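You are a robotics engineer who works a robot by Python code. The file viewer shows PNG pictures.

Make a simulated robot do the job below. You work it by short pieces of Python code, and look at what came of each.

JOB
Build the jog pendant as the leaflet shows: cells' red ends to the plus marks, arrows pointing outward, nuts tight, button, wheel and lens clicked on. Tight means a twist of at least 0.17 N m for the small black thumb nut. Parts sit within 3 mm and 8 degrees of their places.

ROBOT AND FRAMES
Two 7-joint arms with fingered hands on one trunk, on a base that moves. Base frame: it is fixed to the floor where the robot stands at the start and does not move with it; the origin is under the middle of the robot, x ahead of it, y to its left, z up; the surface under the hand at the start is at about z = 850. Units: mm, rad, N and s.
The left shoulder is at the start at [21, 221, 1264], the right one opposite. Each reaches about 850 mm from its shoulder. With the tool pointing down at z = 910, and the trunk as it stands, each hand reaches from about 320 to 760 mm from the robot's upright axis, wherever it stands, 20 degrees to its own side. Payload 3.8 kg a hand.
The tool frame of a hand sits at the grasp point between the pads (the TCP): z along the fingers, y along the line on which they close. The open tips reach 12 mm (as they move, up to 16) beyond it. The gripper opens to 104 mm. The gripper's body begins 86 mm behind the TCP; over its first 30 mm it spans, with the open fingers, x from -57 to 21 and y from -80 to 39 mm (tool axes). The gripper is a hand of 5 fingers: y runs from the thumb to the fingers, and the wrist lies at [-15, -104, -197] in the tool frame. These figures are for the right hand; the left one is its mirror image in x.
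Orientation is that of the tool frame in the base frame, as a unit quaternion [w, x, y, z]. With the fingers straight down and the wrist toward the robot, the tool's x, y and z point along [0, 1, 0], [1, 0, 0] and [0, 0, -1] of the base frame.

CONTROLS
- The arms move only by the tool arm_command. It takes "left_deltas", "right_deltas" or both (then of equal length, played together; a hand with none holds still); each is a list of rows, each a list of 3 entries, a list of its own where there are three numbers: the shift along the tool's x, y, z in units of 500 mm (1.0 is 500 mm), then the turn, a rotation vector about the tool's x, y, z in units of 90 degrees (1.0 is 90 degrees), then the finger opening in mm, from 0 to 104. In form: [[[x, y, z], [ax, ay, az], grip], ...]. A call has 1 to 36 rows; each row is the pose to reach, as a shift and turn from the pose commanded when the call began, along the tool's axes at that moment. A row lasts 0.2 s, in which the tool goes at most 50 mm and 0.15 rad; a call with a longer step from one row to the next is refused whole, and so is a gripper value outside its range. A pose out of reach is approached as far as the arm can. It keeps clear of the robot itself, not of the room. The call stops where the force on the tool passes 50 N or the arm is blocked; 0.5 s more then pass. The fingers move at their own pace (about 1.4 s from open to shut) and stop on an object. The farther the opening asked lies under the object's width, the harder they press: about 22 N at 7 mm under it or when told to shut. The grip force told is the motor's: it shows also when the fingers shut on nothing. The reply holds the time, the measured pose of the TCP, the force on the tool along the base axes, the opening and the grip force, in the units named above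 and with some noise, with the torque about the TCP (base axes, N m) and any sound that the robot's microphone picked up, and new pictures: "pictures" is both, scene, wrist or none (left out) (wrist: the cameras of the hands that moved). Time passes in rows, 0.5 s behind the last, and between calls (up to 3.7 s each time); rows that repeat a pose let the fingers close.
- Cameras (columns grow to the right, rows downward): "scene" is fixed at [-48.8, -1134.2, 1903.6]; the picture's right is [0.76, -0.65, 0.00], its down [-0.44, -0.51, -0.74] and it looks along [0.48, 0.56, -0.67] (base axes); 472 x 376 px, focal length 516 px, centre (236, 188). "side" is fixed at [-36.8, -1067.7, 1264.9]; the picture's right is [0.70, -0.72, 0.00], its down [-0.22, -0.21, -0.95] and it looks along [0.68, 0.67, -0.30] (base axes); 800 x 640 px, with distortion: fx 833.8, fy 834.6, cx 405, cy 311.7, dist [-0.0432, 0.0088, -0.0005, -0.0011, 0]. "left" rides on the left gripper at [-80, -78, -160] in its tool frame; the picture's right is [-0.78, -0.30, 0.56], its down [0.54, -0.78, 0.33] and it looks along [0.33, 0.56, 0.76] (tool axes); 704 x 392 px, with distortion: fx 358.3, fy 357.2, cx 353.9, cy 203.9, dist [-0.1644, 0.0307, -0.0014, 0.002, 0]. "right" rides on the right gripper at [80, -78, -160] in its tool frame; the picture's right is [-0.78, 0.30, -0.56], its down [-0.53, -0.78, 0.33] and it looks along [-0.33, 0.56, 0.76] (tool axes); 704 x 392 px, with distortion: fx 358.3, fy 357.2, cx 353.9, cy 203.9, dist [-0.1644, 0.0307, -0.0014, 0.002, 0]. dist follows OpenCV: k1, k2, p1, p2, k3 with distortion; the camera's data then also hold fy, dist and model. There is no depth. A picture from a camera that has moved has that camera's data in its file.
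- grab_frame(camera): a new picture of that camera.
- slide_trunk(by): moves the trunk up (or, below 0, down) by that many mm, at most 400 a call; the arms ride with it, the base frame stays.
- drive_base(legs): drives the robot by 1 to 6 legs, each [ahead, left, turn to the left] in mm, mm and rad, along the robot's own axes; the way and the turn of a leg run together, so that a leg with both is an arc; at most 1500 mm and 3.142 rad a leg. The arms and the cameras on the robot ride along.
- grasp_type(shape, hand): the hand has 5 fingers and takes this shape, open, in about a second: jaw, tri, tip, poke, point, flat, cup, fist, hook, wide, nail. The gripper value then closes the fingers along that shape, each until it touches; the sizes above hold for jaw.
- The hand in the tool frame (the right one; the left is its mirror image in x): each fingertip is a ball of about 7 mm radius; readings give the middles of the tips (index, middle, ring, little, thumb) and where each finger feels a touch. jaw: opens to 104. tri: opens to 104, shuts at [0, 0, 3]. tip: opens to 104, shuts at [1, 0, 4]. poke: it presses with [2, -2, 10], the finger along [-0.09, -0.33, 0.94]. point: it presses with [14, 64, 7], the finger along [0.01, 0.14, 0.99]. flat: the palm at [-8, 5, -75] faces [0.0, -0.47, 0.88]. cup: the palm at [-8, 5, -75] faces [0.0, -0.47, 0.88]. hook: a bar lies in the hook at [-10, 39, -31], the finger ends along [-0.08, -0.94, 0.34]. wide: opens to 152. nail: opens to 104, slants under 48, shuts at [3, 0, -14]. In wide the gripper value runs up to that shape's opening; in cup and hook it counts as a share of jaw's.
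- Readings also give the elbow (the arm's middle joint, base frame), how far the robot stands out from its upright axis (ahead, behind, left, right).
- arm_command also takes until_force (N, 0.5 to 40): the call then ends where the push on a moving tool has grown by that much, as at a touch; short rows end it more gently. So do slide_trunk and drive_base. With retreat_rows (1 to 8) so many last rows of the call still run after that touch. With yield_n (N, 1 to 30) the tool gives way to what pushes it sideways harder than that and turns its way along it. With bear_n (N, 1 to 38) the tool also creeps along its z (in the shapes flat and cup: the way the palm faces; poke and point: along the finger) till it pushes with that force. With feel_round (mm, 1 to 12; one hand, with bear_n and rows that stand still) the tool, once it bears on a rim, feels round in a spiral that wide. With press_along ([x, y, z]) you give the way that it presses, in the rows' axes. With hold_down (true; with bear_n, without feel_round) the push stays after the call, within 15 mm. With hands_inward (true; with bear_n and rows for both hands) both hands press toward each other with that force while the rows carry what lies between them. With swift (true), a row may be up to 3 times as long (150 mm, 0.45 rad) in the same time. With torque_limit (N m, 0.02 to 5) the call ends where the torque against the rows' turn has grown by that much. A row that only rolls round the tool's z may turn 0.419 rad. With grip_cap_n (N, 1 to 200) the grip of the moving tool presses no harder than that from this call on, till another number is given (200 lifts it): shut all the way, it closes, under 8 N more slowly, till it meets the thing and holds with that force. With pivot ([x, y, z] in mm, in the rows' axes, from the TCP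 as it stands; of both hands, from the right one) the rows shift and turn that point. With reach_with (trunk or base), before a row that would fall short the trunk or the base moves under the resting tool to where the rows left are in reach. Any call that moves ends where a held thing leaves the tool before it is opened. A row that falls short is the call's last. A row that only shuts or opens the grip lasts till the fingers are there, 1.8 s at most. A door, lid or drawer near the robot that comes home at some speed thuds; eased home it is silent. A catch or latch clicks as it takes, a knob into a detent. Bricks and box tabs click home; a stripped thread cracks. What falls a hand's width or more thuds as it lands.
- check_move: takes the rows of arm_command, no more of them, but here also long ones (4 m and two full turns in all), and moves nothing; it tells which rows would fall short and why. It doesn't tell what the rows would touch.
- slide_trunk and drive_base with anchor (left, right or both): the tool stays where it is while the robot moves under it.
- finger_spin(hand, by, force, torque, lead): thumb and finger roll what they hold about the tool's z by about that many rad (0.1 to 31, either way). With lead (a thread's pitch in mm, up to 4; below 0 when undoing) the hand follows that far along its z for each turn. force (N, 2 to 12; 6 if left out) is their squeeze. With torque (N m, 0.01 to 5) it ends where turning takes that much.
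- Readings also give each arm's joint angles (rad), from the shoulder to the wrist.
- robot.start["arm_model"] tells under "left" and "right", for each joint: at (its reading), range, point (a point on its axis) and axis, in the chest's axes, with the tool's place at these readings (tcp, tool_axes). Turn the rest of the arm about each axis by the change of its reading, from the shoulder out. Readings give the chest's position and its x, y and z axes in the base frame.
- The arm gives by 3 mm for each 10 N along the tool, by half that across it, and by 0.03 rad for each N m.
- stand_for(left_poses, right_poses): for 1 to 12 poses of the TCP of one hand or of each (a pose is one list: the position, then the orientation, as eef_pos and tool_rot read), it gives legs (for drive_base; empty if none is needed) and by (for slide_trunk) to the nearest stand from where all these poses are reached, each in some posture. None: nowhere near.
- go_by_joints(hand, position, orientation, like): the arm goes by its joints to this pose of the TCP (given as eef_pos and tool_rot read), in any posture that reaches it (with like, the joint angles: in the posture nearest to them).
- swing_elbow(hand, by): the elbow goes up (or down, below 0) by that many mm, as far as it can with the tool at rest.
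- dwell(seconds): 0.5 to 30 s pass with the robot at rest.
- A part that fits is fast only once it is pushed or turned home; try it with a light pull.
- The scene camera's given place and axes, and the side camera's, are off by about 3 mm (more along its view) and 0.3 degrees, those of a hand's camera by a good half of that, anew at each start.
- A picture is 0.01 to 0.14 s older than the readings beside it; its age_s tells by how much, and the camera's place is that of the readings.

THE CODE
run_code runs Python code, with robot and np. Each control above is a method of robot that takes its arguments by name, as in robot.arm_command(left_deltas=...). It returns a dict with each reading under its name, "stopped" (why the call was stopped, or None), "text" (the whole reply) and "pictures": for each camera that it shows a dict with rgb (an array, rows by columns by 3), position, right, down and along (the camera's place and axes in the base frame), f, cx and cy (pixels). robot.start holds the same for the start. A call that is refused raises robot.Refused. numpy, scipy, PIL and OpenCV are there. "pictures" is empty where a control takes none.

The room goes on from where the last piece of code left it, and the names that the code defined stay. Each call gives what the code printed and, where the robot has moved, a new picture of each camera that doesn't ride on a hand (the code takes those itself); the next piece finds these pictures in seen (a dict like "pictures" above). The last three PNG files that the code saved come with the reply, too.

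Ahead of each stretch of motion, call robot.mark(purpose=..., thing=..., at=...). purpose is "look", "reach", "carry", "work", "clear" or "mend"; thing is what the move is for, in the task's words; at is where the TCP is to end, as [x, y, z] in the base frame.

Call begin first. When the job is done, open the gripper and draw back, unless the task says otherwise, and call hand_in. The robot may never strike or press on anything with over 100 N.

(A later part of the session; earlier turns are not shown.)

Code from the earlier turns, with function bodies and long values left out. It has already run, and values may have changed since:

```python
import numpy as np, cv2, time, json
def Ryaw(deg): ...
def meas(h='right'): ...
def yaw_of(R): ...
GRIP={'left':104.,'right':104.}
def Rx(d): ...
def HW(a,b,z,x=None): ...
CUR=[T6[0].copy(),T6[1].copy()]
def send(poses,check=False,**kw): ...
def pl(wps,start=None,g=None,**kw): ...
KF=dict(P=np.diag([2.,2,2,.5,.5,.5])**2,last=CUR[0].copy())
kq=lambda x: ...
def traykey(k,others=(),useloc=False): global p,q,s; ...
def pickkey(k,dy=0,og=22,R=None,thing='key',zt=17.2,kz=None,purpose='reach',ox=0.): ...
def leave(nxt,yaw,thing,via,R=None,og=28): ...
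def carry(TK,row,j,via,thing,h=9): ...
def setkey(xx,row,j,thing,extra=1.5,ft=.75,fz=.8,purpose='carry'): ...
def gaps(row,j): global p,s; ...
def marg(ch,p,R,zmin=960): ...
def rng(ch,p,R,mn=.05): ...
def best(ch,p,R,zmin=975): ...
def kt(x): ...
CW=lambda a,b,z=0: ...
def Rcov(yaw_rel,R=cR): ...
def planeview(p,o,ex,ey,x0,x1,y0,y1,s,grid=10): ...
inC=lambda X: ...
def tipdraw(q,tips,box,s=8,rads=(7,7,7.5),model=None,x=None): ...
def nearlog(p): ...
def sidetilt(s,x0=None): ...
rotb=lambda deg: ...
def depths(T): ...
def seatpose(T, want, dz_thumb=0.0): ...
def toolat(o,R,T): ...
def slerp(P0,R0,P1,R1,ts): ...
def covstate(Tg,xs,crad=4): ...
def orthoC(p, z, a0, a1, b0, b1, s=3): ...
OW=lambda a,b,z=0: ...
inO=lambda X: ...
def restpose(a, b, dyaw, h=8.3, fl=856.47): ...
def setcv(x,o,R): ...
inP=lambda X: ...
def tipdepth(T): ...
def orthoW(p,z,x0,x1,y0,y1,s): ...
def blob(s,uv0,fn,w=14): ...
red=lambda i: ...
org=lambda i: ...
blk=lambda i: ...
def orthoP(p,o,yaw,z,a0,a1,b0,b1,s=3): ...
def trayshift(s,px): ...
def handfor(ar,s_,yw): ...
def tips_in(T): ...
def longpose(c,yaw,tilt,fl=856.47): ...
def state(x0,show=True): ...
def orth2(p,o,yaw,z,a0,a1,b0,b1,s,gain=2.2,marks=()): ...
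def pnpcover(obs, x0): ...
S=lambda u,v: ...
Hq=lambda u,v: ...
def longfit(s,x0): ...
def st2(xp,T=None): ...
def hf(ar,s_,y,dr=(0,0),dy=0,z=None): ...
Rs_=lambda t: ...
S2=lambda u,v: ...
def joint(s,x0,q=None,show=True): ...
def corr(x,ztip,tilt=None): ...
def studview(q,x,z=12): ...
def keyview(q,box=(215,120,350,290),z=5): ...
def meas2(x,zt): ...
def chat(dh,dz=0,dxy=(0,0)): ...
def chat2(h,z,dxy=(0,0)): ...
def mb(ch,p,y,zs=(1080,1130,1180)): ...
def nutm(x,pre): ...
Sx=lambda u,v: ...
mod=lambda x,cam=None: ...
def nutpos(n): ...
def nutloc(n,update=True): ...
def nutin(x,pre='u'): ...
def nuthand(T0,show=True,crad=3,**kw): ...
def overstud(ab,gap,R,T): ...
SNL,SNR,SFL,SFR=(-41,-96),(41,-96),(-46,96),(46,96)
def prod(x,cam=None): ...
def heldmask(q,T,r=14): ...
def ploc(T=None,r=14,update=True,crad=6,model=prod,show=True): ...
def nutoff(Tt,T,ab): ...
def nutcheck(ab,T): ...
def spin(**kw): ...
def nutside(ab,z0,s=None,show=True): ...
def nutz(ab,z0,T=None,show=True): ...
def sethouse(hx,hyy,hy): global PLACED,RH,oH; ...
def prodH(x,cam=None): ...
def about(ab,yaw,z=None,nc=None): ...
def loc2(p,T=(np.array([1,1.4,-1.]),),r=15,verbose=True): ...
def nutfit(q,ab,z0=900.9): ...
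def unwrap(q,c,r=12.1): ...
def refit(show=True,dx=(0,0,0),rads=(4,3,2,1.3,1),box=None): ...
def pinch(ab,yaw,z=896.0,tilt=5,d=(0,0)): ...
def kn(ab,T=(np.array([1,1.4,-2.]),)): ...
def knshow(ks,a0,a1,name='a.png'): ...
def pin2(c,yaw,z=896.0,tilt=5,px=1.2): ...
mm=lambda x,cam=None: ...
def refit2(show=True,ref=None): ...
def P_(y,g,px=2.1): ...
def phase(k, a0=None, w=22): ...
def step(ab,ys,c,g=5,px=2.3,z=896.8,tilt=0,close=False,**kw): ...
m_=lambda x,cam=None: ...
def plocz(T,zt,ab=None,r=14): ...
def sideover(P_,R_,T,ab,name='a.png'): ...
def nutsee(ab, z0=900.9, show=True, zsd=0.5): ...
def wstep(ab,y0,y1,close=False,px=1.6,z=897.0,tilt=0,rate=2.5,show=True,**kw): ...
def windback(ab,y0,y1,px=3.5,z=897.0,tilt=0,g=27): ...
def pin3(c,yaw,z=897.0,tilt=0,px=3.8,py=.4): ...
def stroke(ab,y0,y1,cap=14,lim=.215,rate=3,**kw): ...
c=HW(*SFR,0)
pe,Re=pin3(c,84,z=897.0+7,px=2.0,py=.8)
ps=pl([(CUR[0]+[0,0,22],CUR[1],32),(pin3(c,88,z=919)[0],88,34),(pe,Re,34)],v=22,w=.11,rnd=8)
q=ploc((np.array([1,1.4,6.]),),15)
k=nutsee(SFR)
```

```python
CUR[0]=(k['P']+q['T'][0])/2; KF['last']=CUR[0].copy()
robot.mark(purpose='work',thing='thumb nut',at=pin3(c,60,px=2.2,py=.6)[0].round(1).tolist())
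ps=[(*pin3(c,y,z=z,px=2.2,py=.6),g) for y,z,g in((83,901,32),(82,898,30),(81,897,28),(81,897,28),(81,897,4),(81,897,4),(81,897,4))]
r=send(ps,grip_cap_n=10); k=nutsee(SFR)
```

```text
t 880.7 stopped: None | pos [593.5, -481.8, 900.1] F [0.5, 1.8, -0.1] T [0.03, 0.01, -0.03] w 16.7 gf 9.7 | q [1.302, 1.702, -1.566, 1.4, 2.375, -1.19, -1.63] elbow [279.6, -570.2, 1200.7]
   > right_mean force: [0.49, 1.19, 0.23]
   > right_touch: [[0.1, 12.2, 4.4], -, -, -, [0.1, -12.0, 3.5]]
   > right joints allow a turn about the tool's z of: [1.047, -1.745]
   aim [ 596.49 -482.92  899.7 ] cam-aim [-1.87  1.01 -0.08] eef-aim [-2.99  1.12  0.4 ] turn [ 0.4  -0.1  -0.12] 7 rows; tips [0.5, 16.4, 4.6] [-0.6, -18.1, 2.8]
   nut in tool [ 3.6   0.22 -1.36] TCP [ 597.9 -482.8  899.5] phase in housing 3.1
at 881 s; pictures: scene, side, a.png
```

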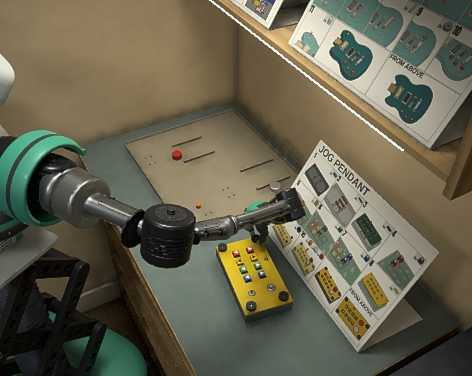

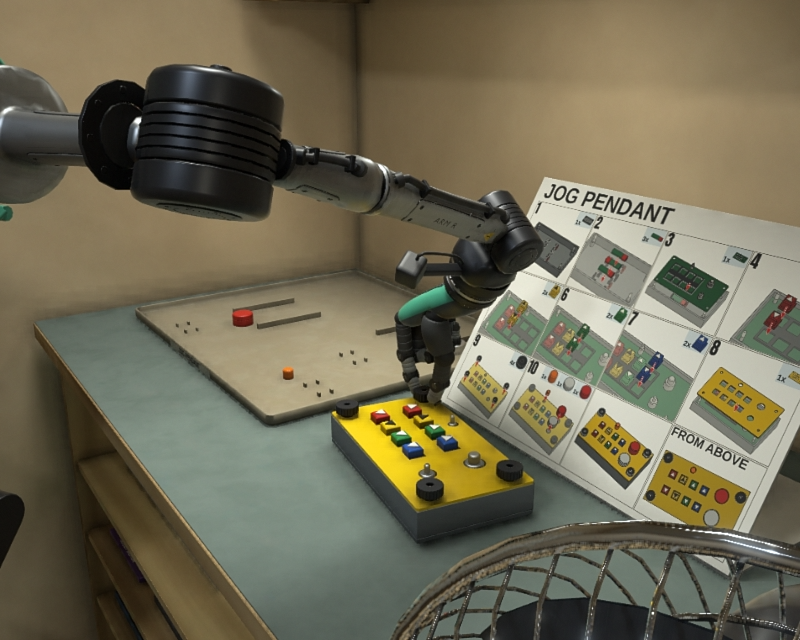

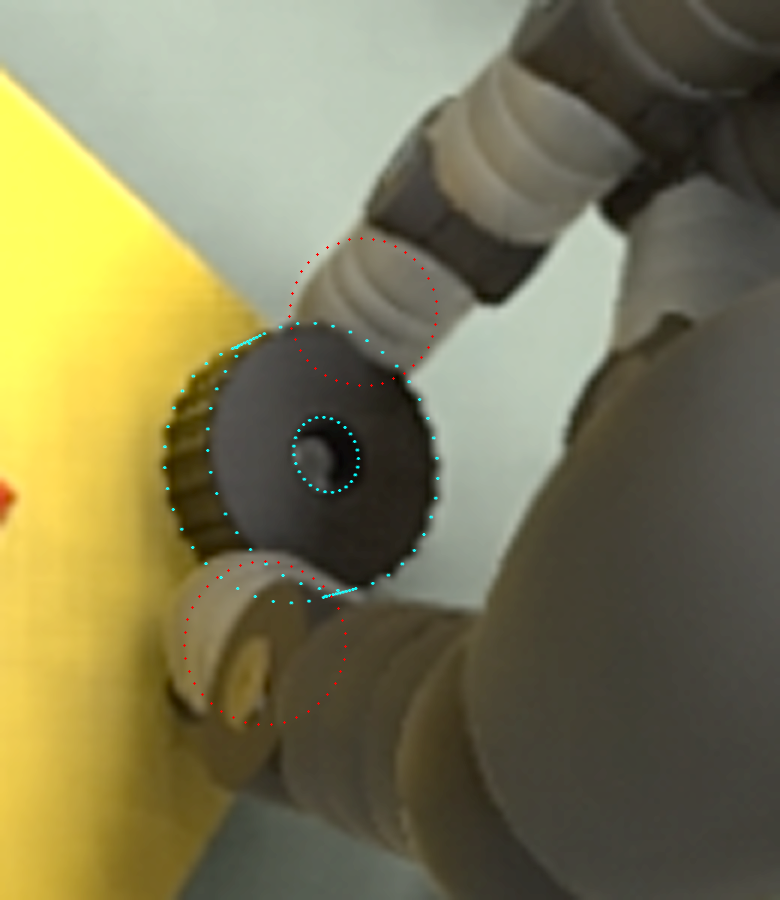

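```python
CUR[0]=k['P'].copy(); KF['last']=CUR[0].copy()
def wstep(ab,y0,y1,rate=2.5,px=2.6,py=.2,z=896.9,tilt=0,**kw):
    c=HW(*ab,0); n=max(1,int(np.ceil(abs(y1-y0)/rate)))
    ps=[(*pin3(c,y,z=z,tilt=tilt,px=px,py=py),4) for y in np.linspace(y0,y1,n+1)[1:]]
    r=send(ps,**kw)
    if r['stopped']:
        y=yaw_of(meas()[1])-.3; CUR[0],CUR[1]=pin3(c,y,z=z,tilt=tilt,px=px,py=py)
    k=nutsee(ab); k['r']=r; print('   == yaw %.1f'%yaw_of(meas()[1]),'Tz',r['right_ft_torque'][2],'F tool',(CUR[1].T@np.array(r['right_force'])).round(1)); return k
k=wstep(SFR,81,71,px=3.0,py=0,grip_cap_n=12,torque_limit=.22)
```

```text
t 881.8 stopped: None | pos [592.7, -482.5, 899.7] F [0.6, 2.3, -0.2] T [0.04, 0.0, 0.05] w 17.1 gf 12.8 | q [1.286, 1.766, -1.569, 1.485, 2.382, -1.059, -1.496] elbow [265.1, -576.0, 1208.0]
   > right_touch: [[-0.2, 12.1, 4.0], -, -, -, [-2.3, -11.9, 2.9]]
   > right joints allow a turn about the tool's z of: [0.873, -1.92]
   aim [ 597.25 -482.96  899.6 ] cam-aim [-4.43 -0.37  0.81] eef-aim [-4.55  0.46  0.1 ] turn [ 0.35 -0.12  0.14] 4 rows; tips [-0.7, 15.8, 3.6] [-2.6, -16.6, 3.1]
   nut in tool [ 2.62  0.31 -1.48] TCP [ 596.8 -483.1  899.4] phase in housing 2.6
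   == yaw 71.1 Tz 0.05 F tool [0.2 2.4 0.2]
at 882 s; pictures: scene, side, a.png
```

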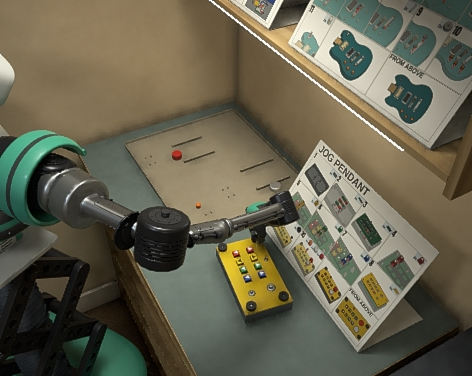

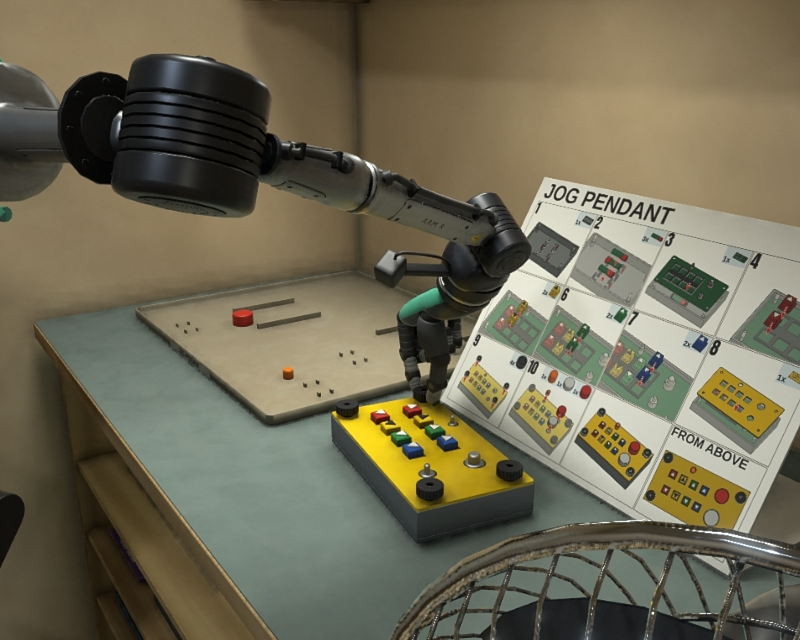

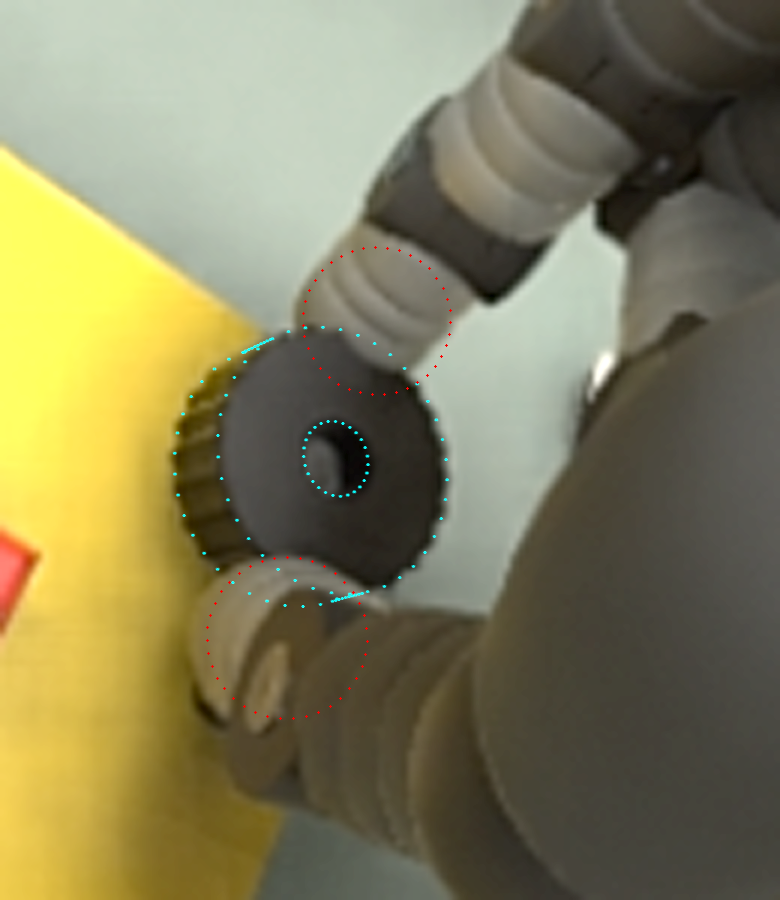

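```python
k=wstep(SFR,71,59,px=2.6,py=-.3,rate=3,grip_cap_n=15,torque_limit=.19)
```

```text
t 882.9 stopped: None | pos [592.2, -482.8, 899.5] F [0.7, 4.0, -0.7] T [0.03, 0.02, 0.23] w 18.1 gf 15.0 | q [1.26, 1.838, -1.571, 1.593, 2.36, -0.892, -1.312] elbow [243.0, -579.2, 1216.7]
   > right_touch: [[-1.3, 11.3, 4.1], -, -, -, [-2.3, -11.8, 1.9]]
   > right joints allow a turn about the tool's z of: [0.524, -2.269]
   aim [ 596.8  -483.07  899.6 ] cam-aim [-3.23  0.48  0.7 ] eef-aim [-4.6   0.27 -0.1 ] turn [ 0.32 -0.29  0.48] 4 rows; tips [-0.7, 15.8, 3.6] [-2.1, -17.1, 1.4]
   nut in tool [ 1.82  0.1  -1.49] TCP [ 595.9 -483.   899.4] phase in housing 14.0
   == yaw 59.5 Tz 0.23 F tool [1.5 3.8 0.7]
at 883 s; pictures: scene, side, a.png
```

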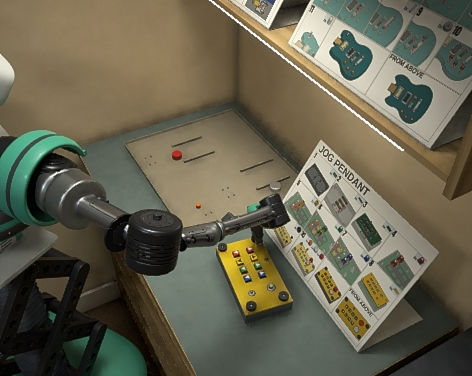

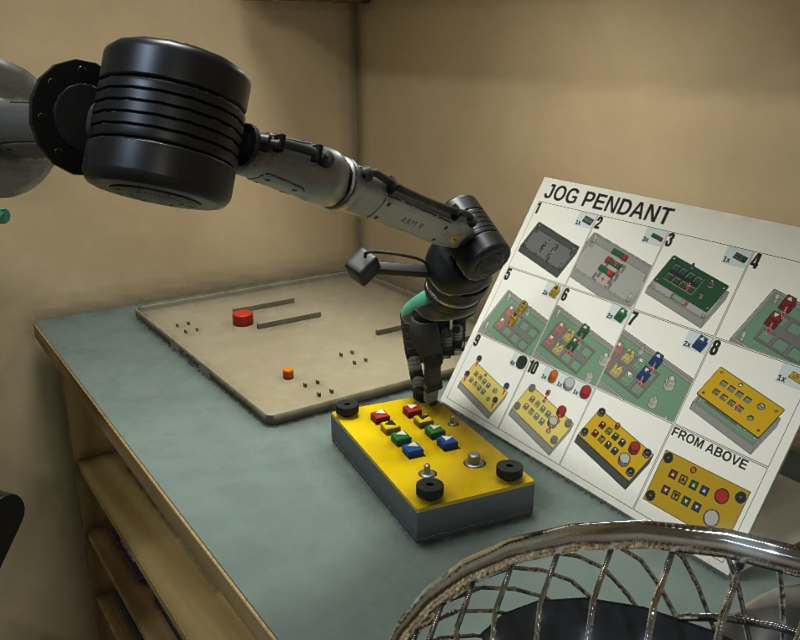

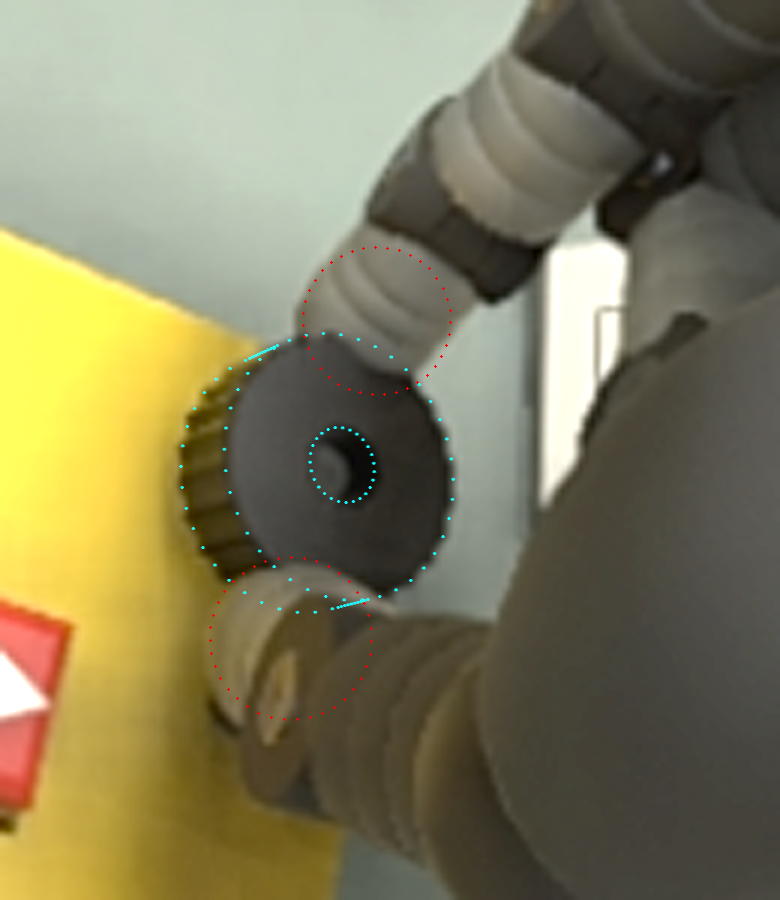

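```python
k=wstep(SFR,59,54,px=2.5,py=-.5,rate=2.5,torque_limit=.1)
r=send([(CUR[0],CUR[1],27)]); s=refit2(show=False); k=nutsee(SFR,show=False); CUR[0]=k['P'].copy(); KF['last']=CUR[0].copy()
```

```text
t 883.8 stopped: None | pos [592.4, -483.1, 899.6] F [1.9, 2.3, -0.9] T [0.02, 0.0, 0.24] w 17.7 gf 14.9 | q [1.246, 1.862, -1.567, 1.63, 2.346, -0.829, -1.229] elbow [237.0, -581.9, 1218.5]
   > right_touch: [[-0.7, 12.2, 5.0], -, -, -, [-0.3, -12.0, 2.5]]
   > right joints allow a turn about the tool's z of: [0.524, -2.269]
   aim [ 596.73 -483.05  899.6 ] cam-aim [-4.28  1.97  0.6 ] eef-aim [-4.33 -0.05  0.  ] turn [ 0.63 -0.16  0.55] 2 rows; tips [-0.7, 15.8, 3.6] [-2.1, -17.1, 1.4]
   nut in tool [ 1.89  0.61 -1.33] TCP [ 595.6 -483.6  899.6] phase in housing 9.3
   == yaw 54.6 Tz 0.24 F tool [-0.2  3.   0.9]
t 885.3 stopped: None | pos [591.7, -482.6, 901.1] F [0.5, -0.1, 0.3] T [-0.04, -0.02, 0.01] w 29.7 gf 0.1 | q [1.244, 1.866, -1.566, 1.634, 2.34, -0.826, -1.22] elbow [235.0, -580.3, 1221.7]
   > right_mean force: [0.48, 1.16, -0.56]
   > right joints allow a turn about the tool's z of: [0.524, -2.269]
   aim [ 596.73 -483.05  899.6 ] cam-aim [-4.86  0.41  0.75] eef-aim [-5.03  0.45  1.5 ] turn [ 0.5  -0.16  0.15] 1 rows; tips [0.3, 20.7, 4.2] [-0.9, -21.3, 2.9]
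hx=516.71(0.11) hyy=-554.63(0.10) hy=-21.31(0.06) [side n=311 e=0.23]
   shift 0.06 0.05 0.03
   nut in tool [ 2.87  1.72 -1.22] TCP [ 595.8 -485.   899.7] phase in housing 10.5
at 885 s; pictures: scene, side, a.png
```

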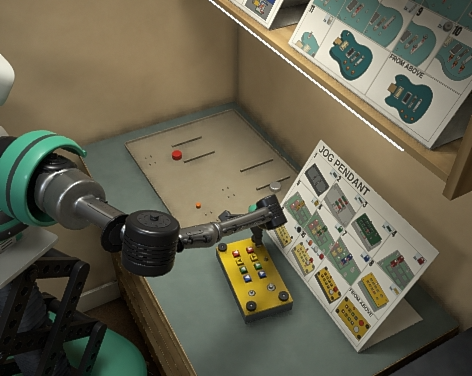

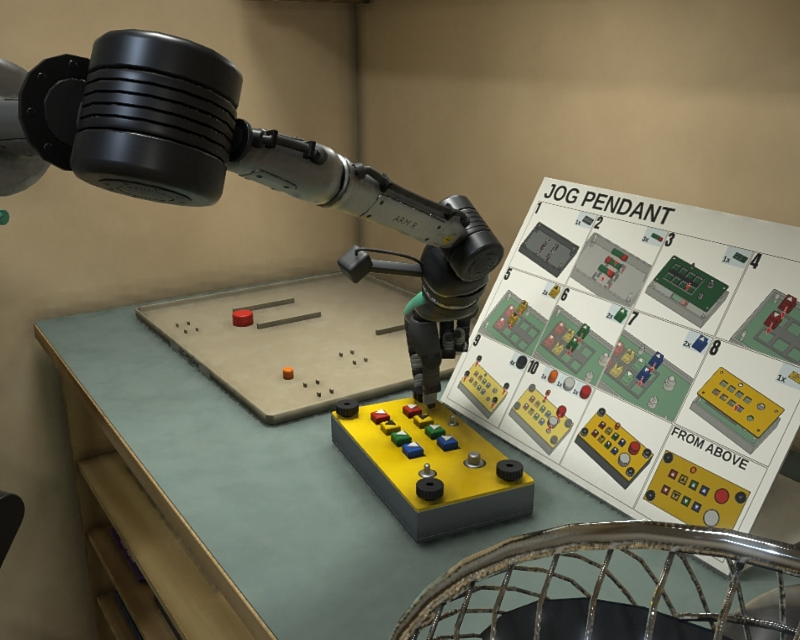

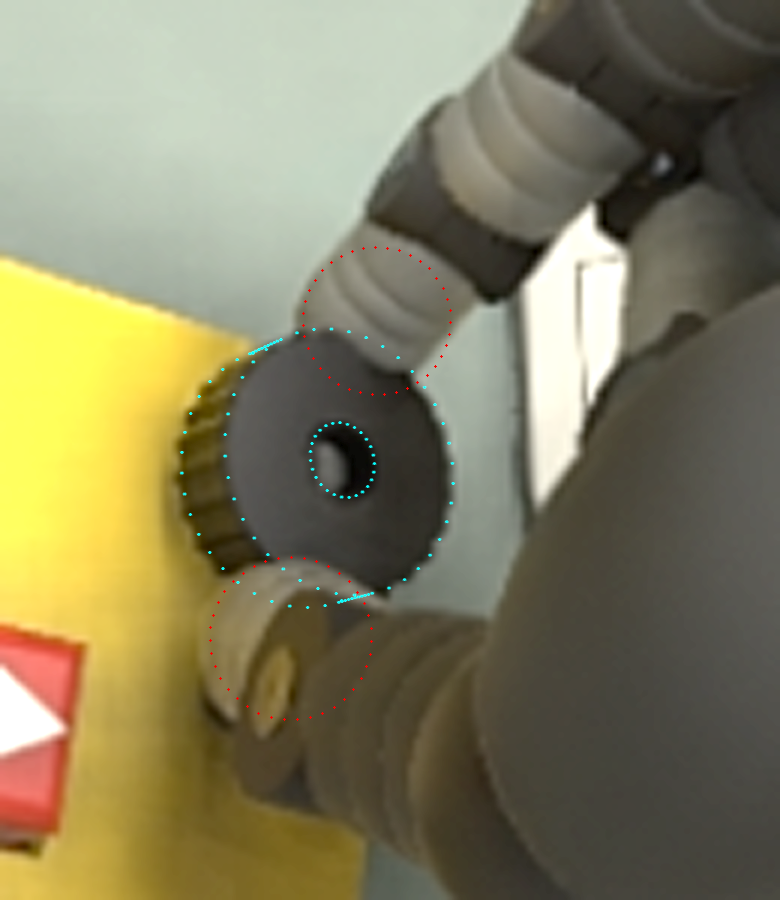

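```python
def gonut(ab,y0,via=None,tilt=0):
    c=HW(*ab,0); pe,Re=pin3(c,y0+3,z=897.0+7,px=2.4,py=.6,tilt=tilt)
    robot.mark(purpose='reach',thing='thumb nut',at=(pe-[0,0,7]).round(1).tolist())
    ps=pl([(CUR[0]+[0,0,22],CUR[1],32)]+(via or [])+[(*pin3(c,y0+7,z=919,tilt=tilt),33),(pe,Re,33)],v=24,w=.11,rnd=8)
    r=send(ps,check=True); k=nutsee(ab); CUR[0]=k['P'].copy(); KF['last']=CUR[0].copy(); return k
def grab(ab,y0,px=2.4,py=.5,tilt=0,z=897):
    c=HW(*ab,0); robot.mark(purpose='work',thing='thumb nut',at=pin3(c,y0-25,px=2.2,py=.6,tilt=tilt)[0].round(1).tolist())
    ps=[(*pin3(c,y0+dy,z=z+dz,px=px,py=py,tilt=tilt),g) for dy,dz,g in((2,4,32),(1,1,30),(0,0,28),(0,0,28),(0,0,4),(0,0,4),(0,0,4))]
    r=send(ps,grip_cap_n=10); k=nutsee(ab); print('   F tool',(CUR[1].T@np.array(r['right_mean force'])).round(1)); CUR[0]=k['P'].copy(); KF['last']=CUR[0].copy(); return k
k=gonut(SFL,78)
```

```text
t 887.5 stopped: None | pos [506.2, -446.8, 907.8] F [-0.1, 0.5, 0.2] T [-0.01, -0.01, -0.03] w 34.9 gf 0.0 | q [1.265, 1.991, -1.59, 1.845, 2.346, -1.035, -1.559] elbow [201.8, -583.4, 1232.6]
   > right joints allow a turn about the tool's z of: [1.047, -2.269]
   aim [ 511.01 -449.45  906.7 ] cam-aim [-3.78  2.21  1.14] eef-aim [-4.81  2.65  1.1 ] turn [ 0.19 -0.27 -0.25] 8 rows; tips [-0.4, 23.0, 3.9] [-0.6, -24.2, 2.8]
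   nut in tool [ 2.85 -1.21  5.85] TCP [ 511.7 -447.7  906.8] phase in housing 4.4
at 887 s; pictures: scene, side, a.png
```

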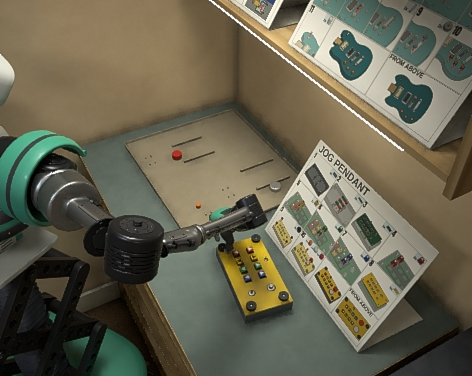

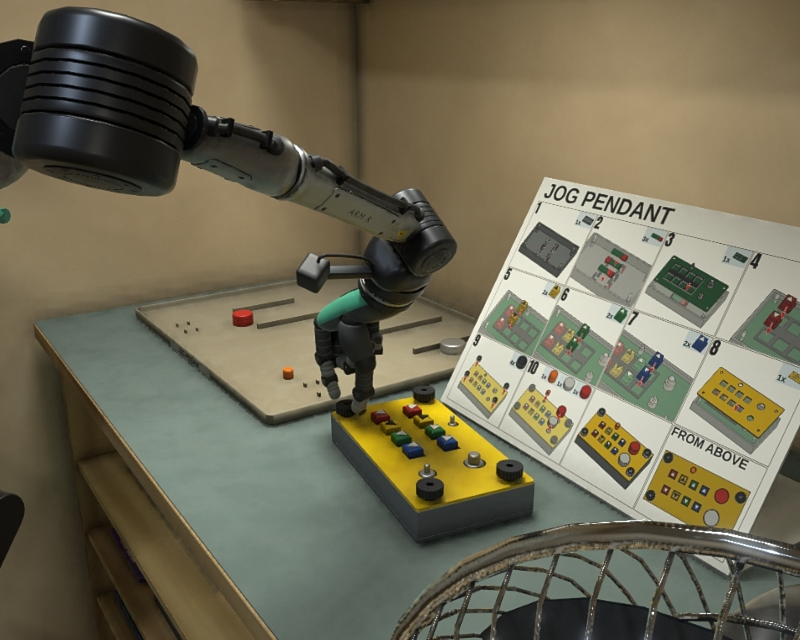

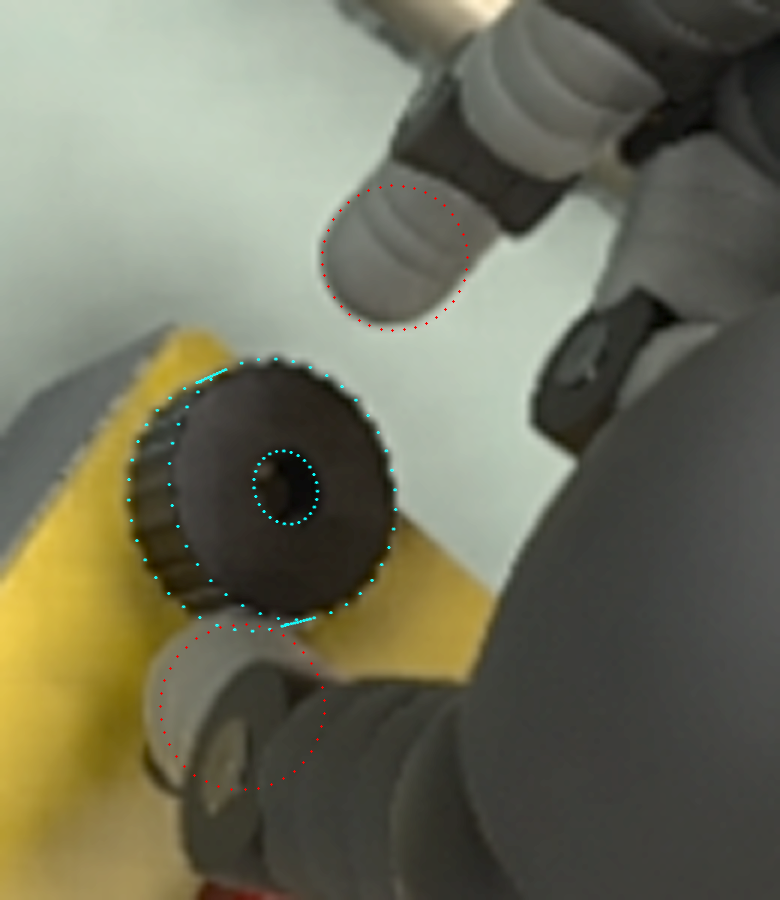

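```python
k=grab(SFL,78,px=2.5,py=.3)
if 1.9<k['t'][0]<4: k=wstep(SFL,78,68,px=min(k['t'][0],3.0),py=-.1,grip_cap_n=12,torque_limit=.24)
```

```text
t 889.7 stopped: None | pos [506.7, -449.9, 900.0] F [-0.1, 0.9, -0.2] T [-0.01, -0.01, -0.02] w 23.6 gf 10.8 | q [1.26, 1.997, -1.613, 1.848, 2.353, -0.988, -1.545] elbow [200.0, -580.4, 1233.0]
   > right_mean force: [0.0, 0.7, 0.04]
   > right_touch: [[0.3, 13.0, 3.7], -, -, -, [-0.2, -12.4, 1.8]]
   > right joints allow a turn about the tool's z of: [0.873, -2.269]
   aim [ 511.11 -449.29  899.7 ] cam-aim [-3.44  0.46 -0.21] eef-aim [-4.41 -0.61  0.3 ] turn [ 0.21 -0.28  0.26] 7 rows; tips [-0.4, 17.7, 3.1] [-0.8, -16.2, 1.5]
   nut in tool [ 2.69  0.69 -1.39] TCP [ 511.2 -449.7  899.5] phase in housing 4.4
   F tool [ 0.1  0.7 -0. ]
t 891.0 stopped: None | pos [505.2, -449.5, 900.5] F [-0.1, 1.5, 0.2] T [0.01, 0.0, 0.09] w 19.5 gf 12.0 | q [1.274, 2.053, -1.641, 1.916, 2.325, -0.867, -1.395] elbow [184.6, -581.2, 1240.6]
   > right_touch: [[-0.8, 12.1, 4.4], -, -, -, [-1.0, -11.7, 2.7]]
   > right joints allow a turn about the tool's z of: [0.698, -2.443]
   aim [ 511.27 -449.39  899.6 ] cam-aim [-4.38  0.23  0.84] eef-aim [-6.07 -0.11  0.9 ] turn [ 0.22 -0.26  0.15] 4 rows; tips [0.3, 16.7, 3.8] [-1.8, -17.4, 3.3]
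   nut in tool [ 1.91 -0.06 -1.46] TCP [ 510.5 -449.1  899.4] phase in housing 4.8
   == yaw 68.1 Tz 0.09 F tool [ 0.7  1.4 -0.2]
at 891 s; pictures: scene, side, a.png
```

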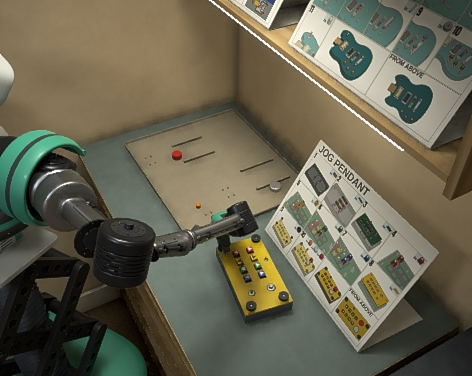

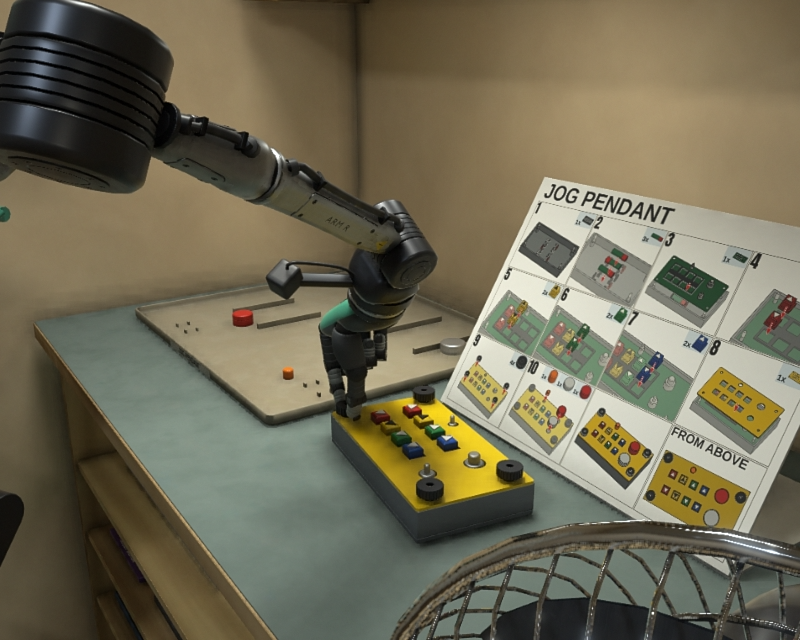

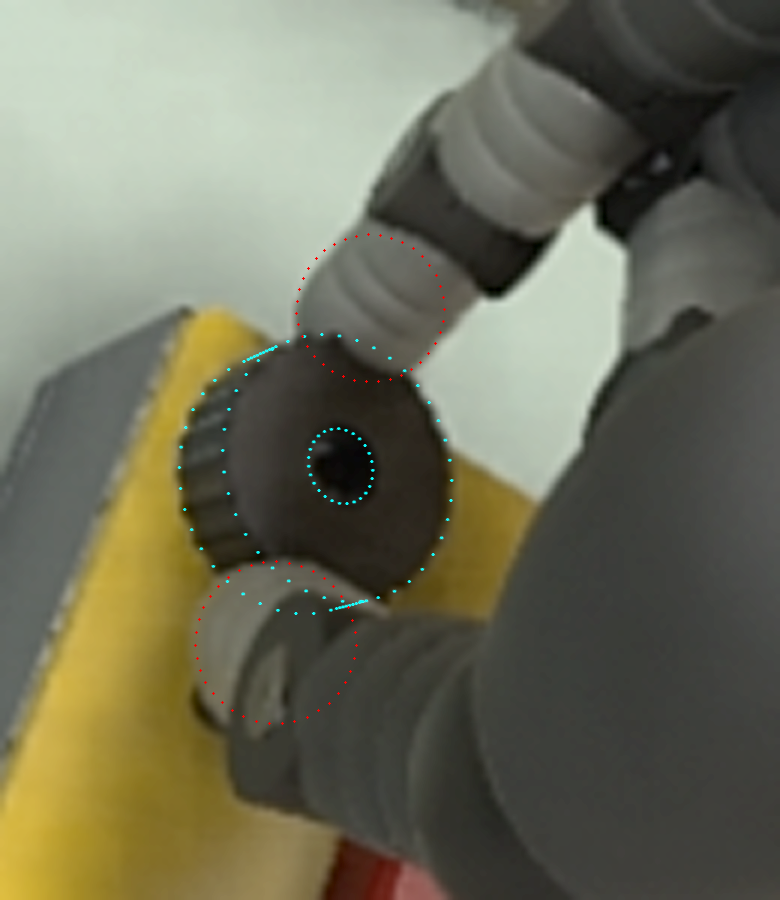

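```python
k=wstep(SFL,68,56,px=2.7,py=-.4,rate=3,grip_cap_n=15,torque_limit=.19)
```

```text
t 892.4 stopped: None | pos [509.1, -450.3, 900.2] F [3.8, -1.1, 1.0] T [0.01, -0.03, 0.09] w 21.3 gf 15.2 | q [1.23, 2.11, -1.634, 1.993, 2.295, -0.709, -1.208] elbow [169.0, -577.1, 1246.5]
   > right_touch: [[1.3, 12.2, 2.8], -, -, -, [-0.7, -12.1, 2.2]]
   > right joints allow a turn about the tool's z of: [0.524, -2.618]
   aim [ 511.19 -449.66  899.6 ] cam-aim [-2.34 -1.84  0.52] eef-aim [-2.09 -0.64  0.6 ] turn [ 0.35 -0.21 -0.06] 4 rows; tips [1.6, 15.6, 2.7] [-1.1, -16.7, 2.0]
   nut in tool [ 4.59  0.31 -1.31] TCP [ 512.4 -451.3  899.6] phase in housing 2.9
   == yaw 55.9 Tz 0.09 F tool [-3.8  1.2 -1. ]
at 892 s; pictures: scene, side, a.png
```

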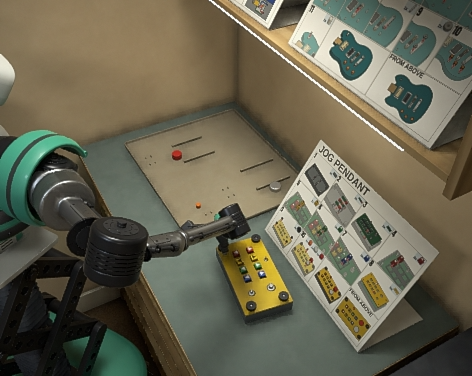

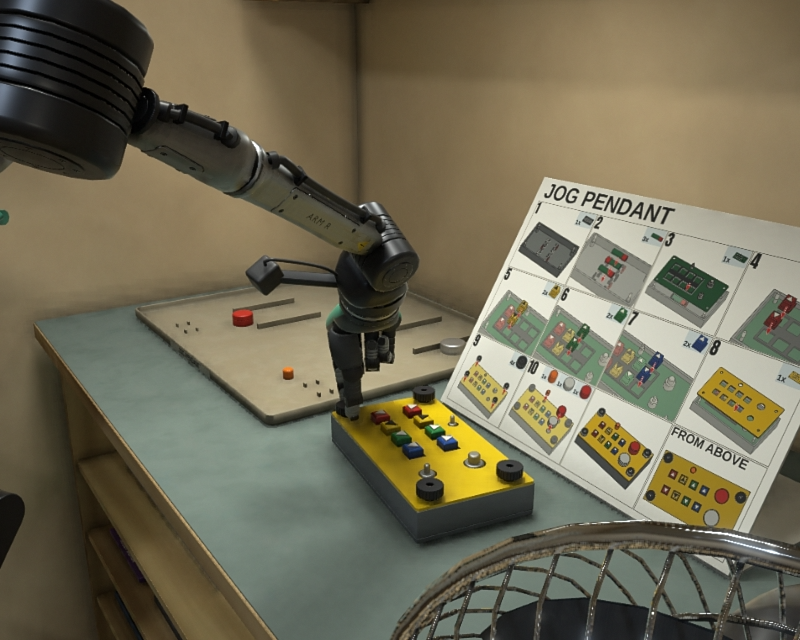

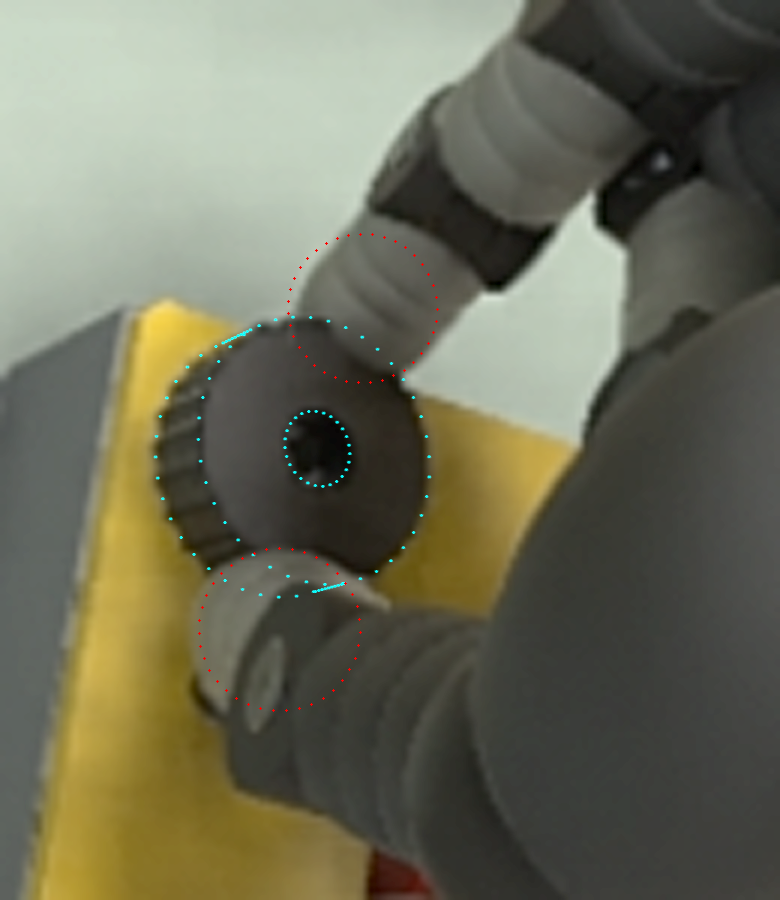

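```python
r=send([(CUR[0],CUR[1],27)]); s=refit2(show=False); k=nutsee(SFL,show=False); CUR[0]=k['P'].copy(); KF['last']=CUR[0].copy()
c=HW(*SFL,0)
ps=[(*pin3(c,y,z=z,px=px,py=.4),g) for y,z,px,g in((61,899,2.5,27),(68,903,1.5,27),(76,905,.8,27),(84,905,.5,27),(91,905,.5,27),(95,904,.5,27),(94,902,.8,27),(92,900,1,27))]
r=send(ps,check=True); k=nutsee(SFL); CUR[0]=k['P'].copy(); KF['last']=CUR[0].copy()
```

```text
t 893.2 stopped: None | pos [506.9, -448.4, 901.0] F [0.3, 0.0, 0.3] T [0.03, -0.02, -0.01] w 25.2 gf 0.1 | q [1.229, 2.112, -1.634, 1.997, 2.293, -0.707, -1.204] elbow [169.0, -577.1, 1246.5]
   > right_mean force: [1.48, -0.64, -0.76]
   > right_touch: [[0.4, 13.1, 3.7], -, -, -, -]
   > right joints allow a turn about the tool's z of: [0.524, -2.618]
   aim [ 511.19 -449.66  899.6 ] cam-aim [-2.34  0.7   1.59] eef-aim [-4.29  1.26  1.4 ] turn [ 0.34 -0.19 -0.18] 1 rows; tips [-0.3, 20.0, 3.5] [-2.0, -19.4, 2.1]
hx=516.50(0.11) hyy=-554.81(0.10) hy=-21.31(0.06) [side n=285 e=0.24]
   shift -0.21 -0.18 -0.01
   nut in tool [ 2.54  0.25 -1.37] TCP [ 510.5 -450.3  899.5] phase in housing 3.6
t 895.1 stopped: None | pos [504.9, -447.2, 904.1] F [-0.4, 0.0, 0.1] T [0.01, -0.01, 0.01] w 25.2 gf 0.0 | q [1.299, 1.922, -1.606, 1.775, 2.327, -1.171, -1.696] elbow [221.6, -581.5, 1223.1]
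   > right joints allow a turn about the tool's z of: [1.222, -1.92]
   aim [ 509.55 -449.02  902.7 ] cam-aim [-5.11  1.6   0.03] eef-aim [-4.65  1.82  1.4 ] turn [0.33 0.03 0.15] 8 rows; tips [0.2, 20.8, 3.8] [-0.1, -22.1, 3.4]
   nut in tool [ 1.03 -0.91  1.99] TCP [ 509.5 -447.7  902.9] phase in housing 3.2
at 895 s; pictures: scene, side, a.png
```

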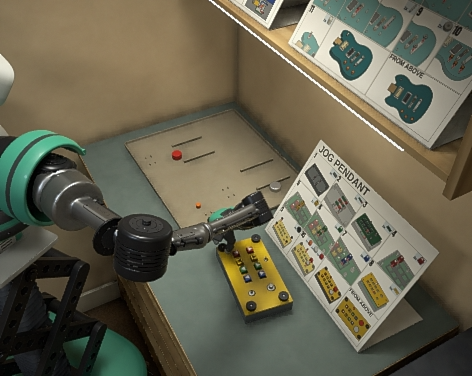

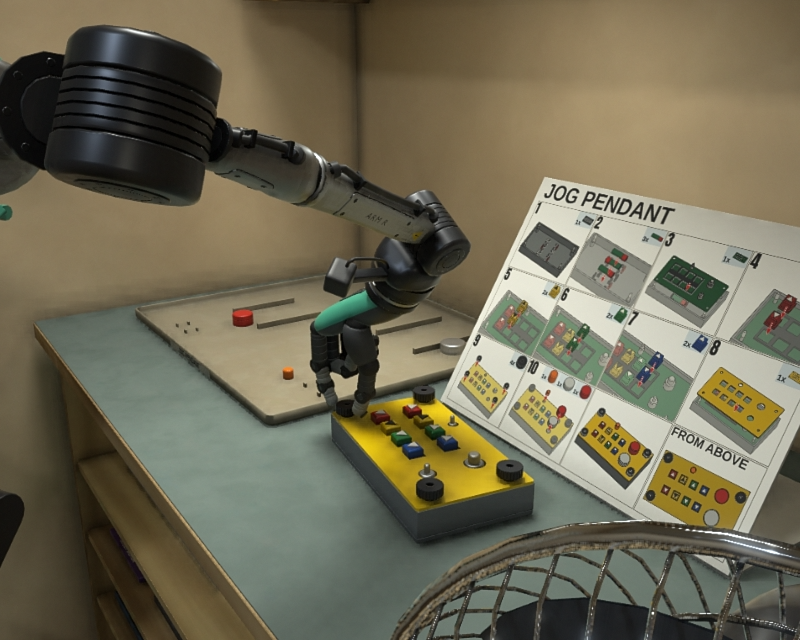

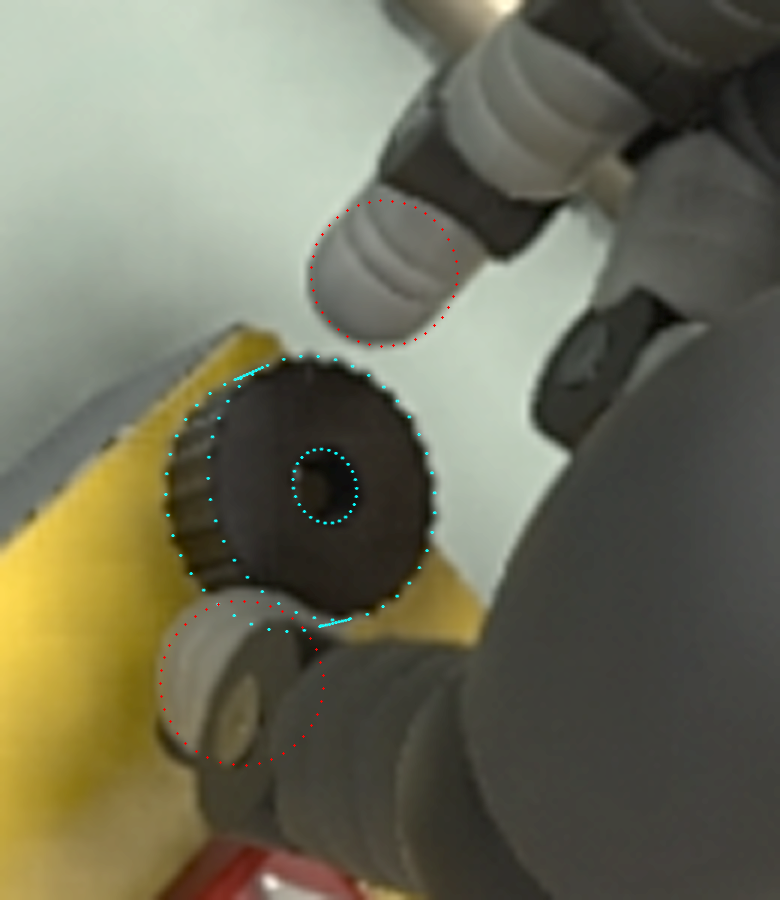

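```python
ps=[(*pin3(c,y,z=z,px=2.3,py=.2),g) for y,z,g in((90.5,898,27),(89,896.6,27),(89,896.6,27),(89,896.6,4),(89,896.6,4),(89,896.6,4))]
r=send(ps,grip_cap_n=12); k=nutsee(SFL); print('   F tool',(CUR[1].T@np.array(r['right_mean force'])).round(1)); CUR[0]=k['P'].copy(); KF['last']=CUR[0].copy()
if 1.7<k['t'][0]<4: k=wstep(SFL,89,79,px=min(k['t'][0],2.7),py=-.1,z=896.6,torque_limit=.24)
```

```text
t 897.4 stopped: None | pos [507.0, -448.8, 900.1] F [0.1, 0.9, 0.7] T [0.01, 0.0, -0.02] w 18.3 gf 11.9 | q [1.295, 1.932, -1.618, 1.78, 2.337, -1.127, -1.669] elbow [215.7, -581.6, 1222.4]
   > right_mean force: [0.08, 0.58, 0.24]
   > right_touch: [[-0.3, 13.4, 4.3], -, -, -, [-1.3, -11.8, 2.9]]
   > right joints allow a turn about the tool's z of: [1.047, -2.094]
   aim [ 510.83 -448.9   899.3 ] cam-aim [-3.64  0.98  0.81] eef-aim [-3.83  0.1   0.8 ] turn [ 0.38 -0.   -0.1 ] 6 rows; tips [0.4, 16.4, 4.3] [-0.2, -17.1, 3.4]
   nut in tool [ 2.15  0.14 -1.75] TCP [ 510.7 -448.8  899.1] phase in housing 3.2
   F tool [-0.1  0.6 -0.2]
t 898.6 stopped: None | pos [506.8, -448.7, 900.3] F [0.1, 1.7, -0.4] T [0.0, 0.0, 0.03] w 18.1 gf 11.6 | q [1.281, 1.991, -1.627, 1.843, 2.34, -1.004, -1.546] elbow [199.1, -581.6, 1230.6]
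   > right_touch: [[1.0, 12.1, 4.0], -, -, -, [-2.2, -11.8, 3.4]]
   > right joints allow a turn about the tool's z of: [0.873, -2.269]
   aim [ 510.67 -448.97  899.3 ] cam-aim [-3.15  0.72  0.91] eef-aim [-3.87  0.27  1.  ] turn [ 0.21 -0.24  0.04] 4 rows; tips [0.8, 15.8, 4.3] [-1.6, -17.1, 3.0]
   nut in tool [ 2.07  0.11 -1.77] TCP [ 510.5 -449.2  899.1] phase in housing 2.9
   == yaw 79.0 Tz 0.03 F tool [0.2 1.7 0.4]
at 899 s; pictures: scene, side, a.png
```

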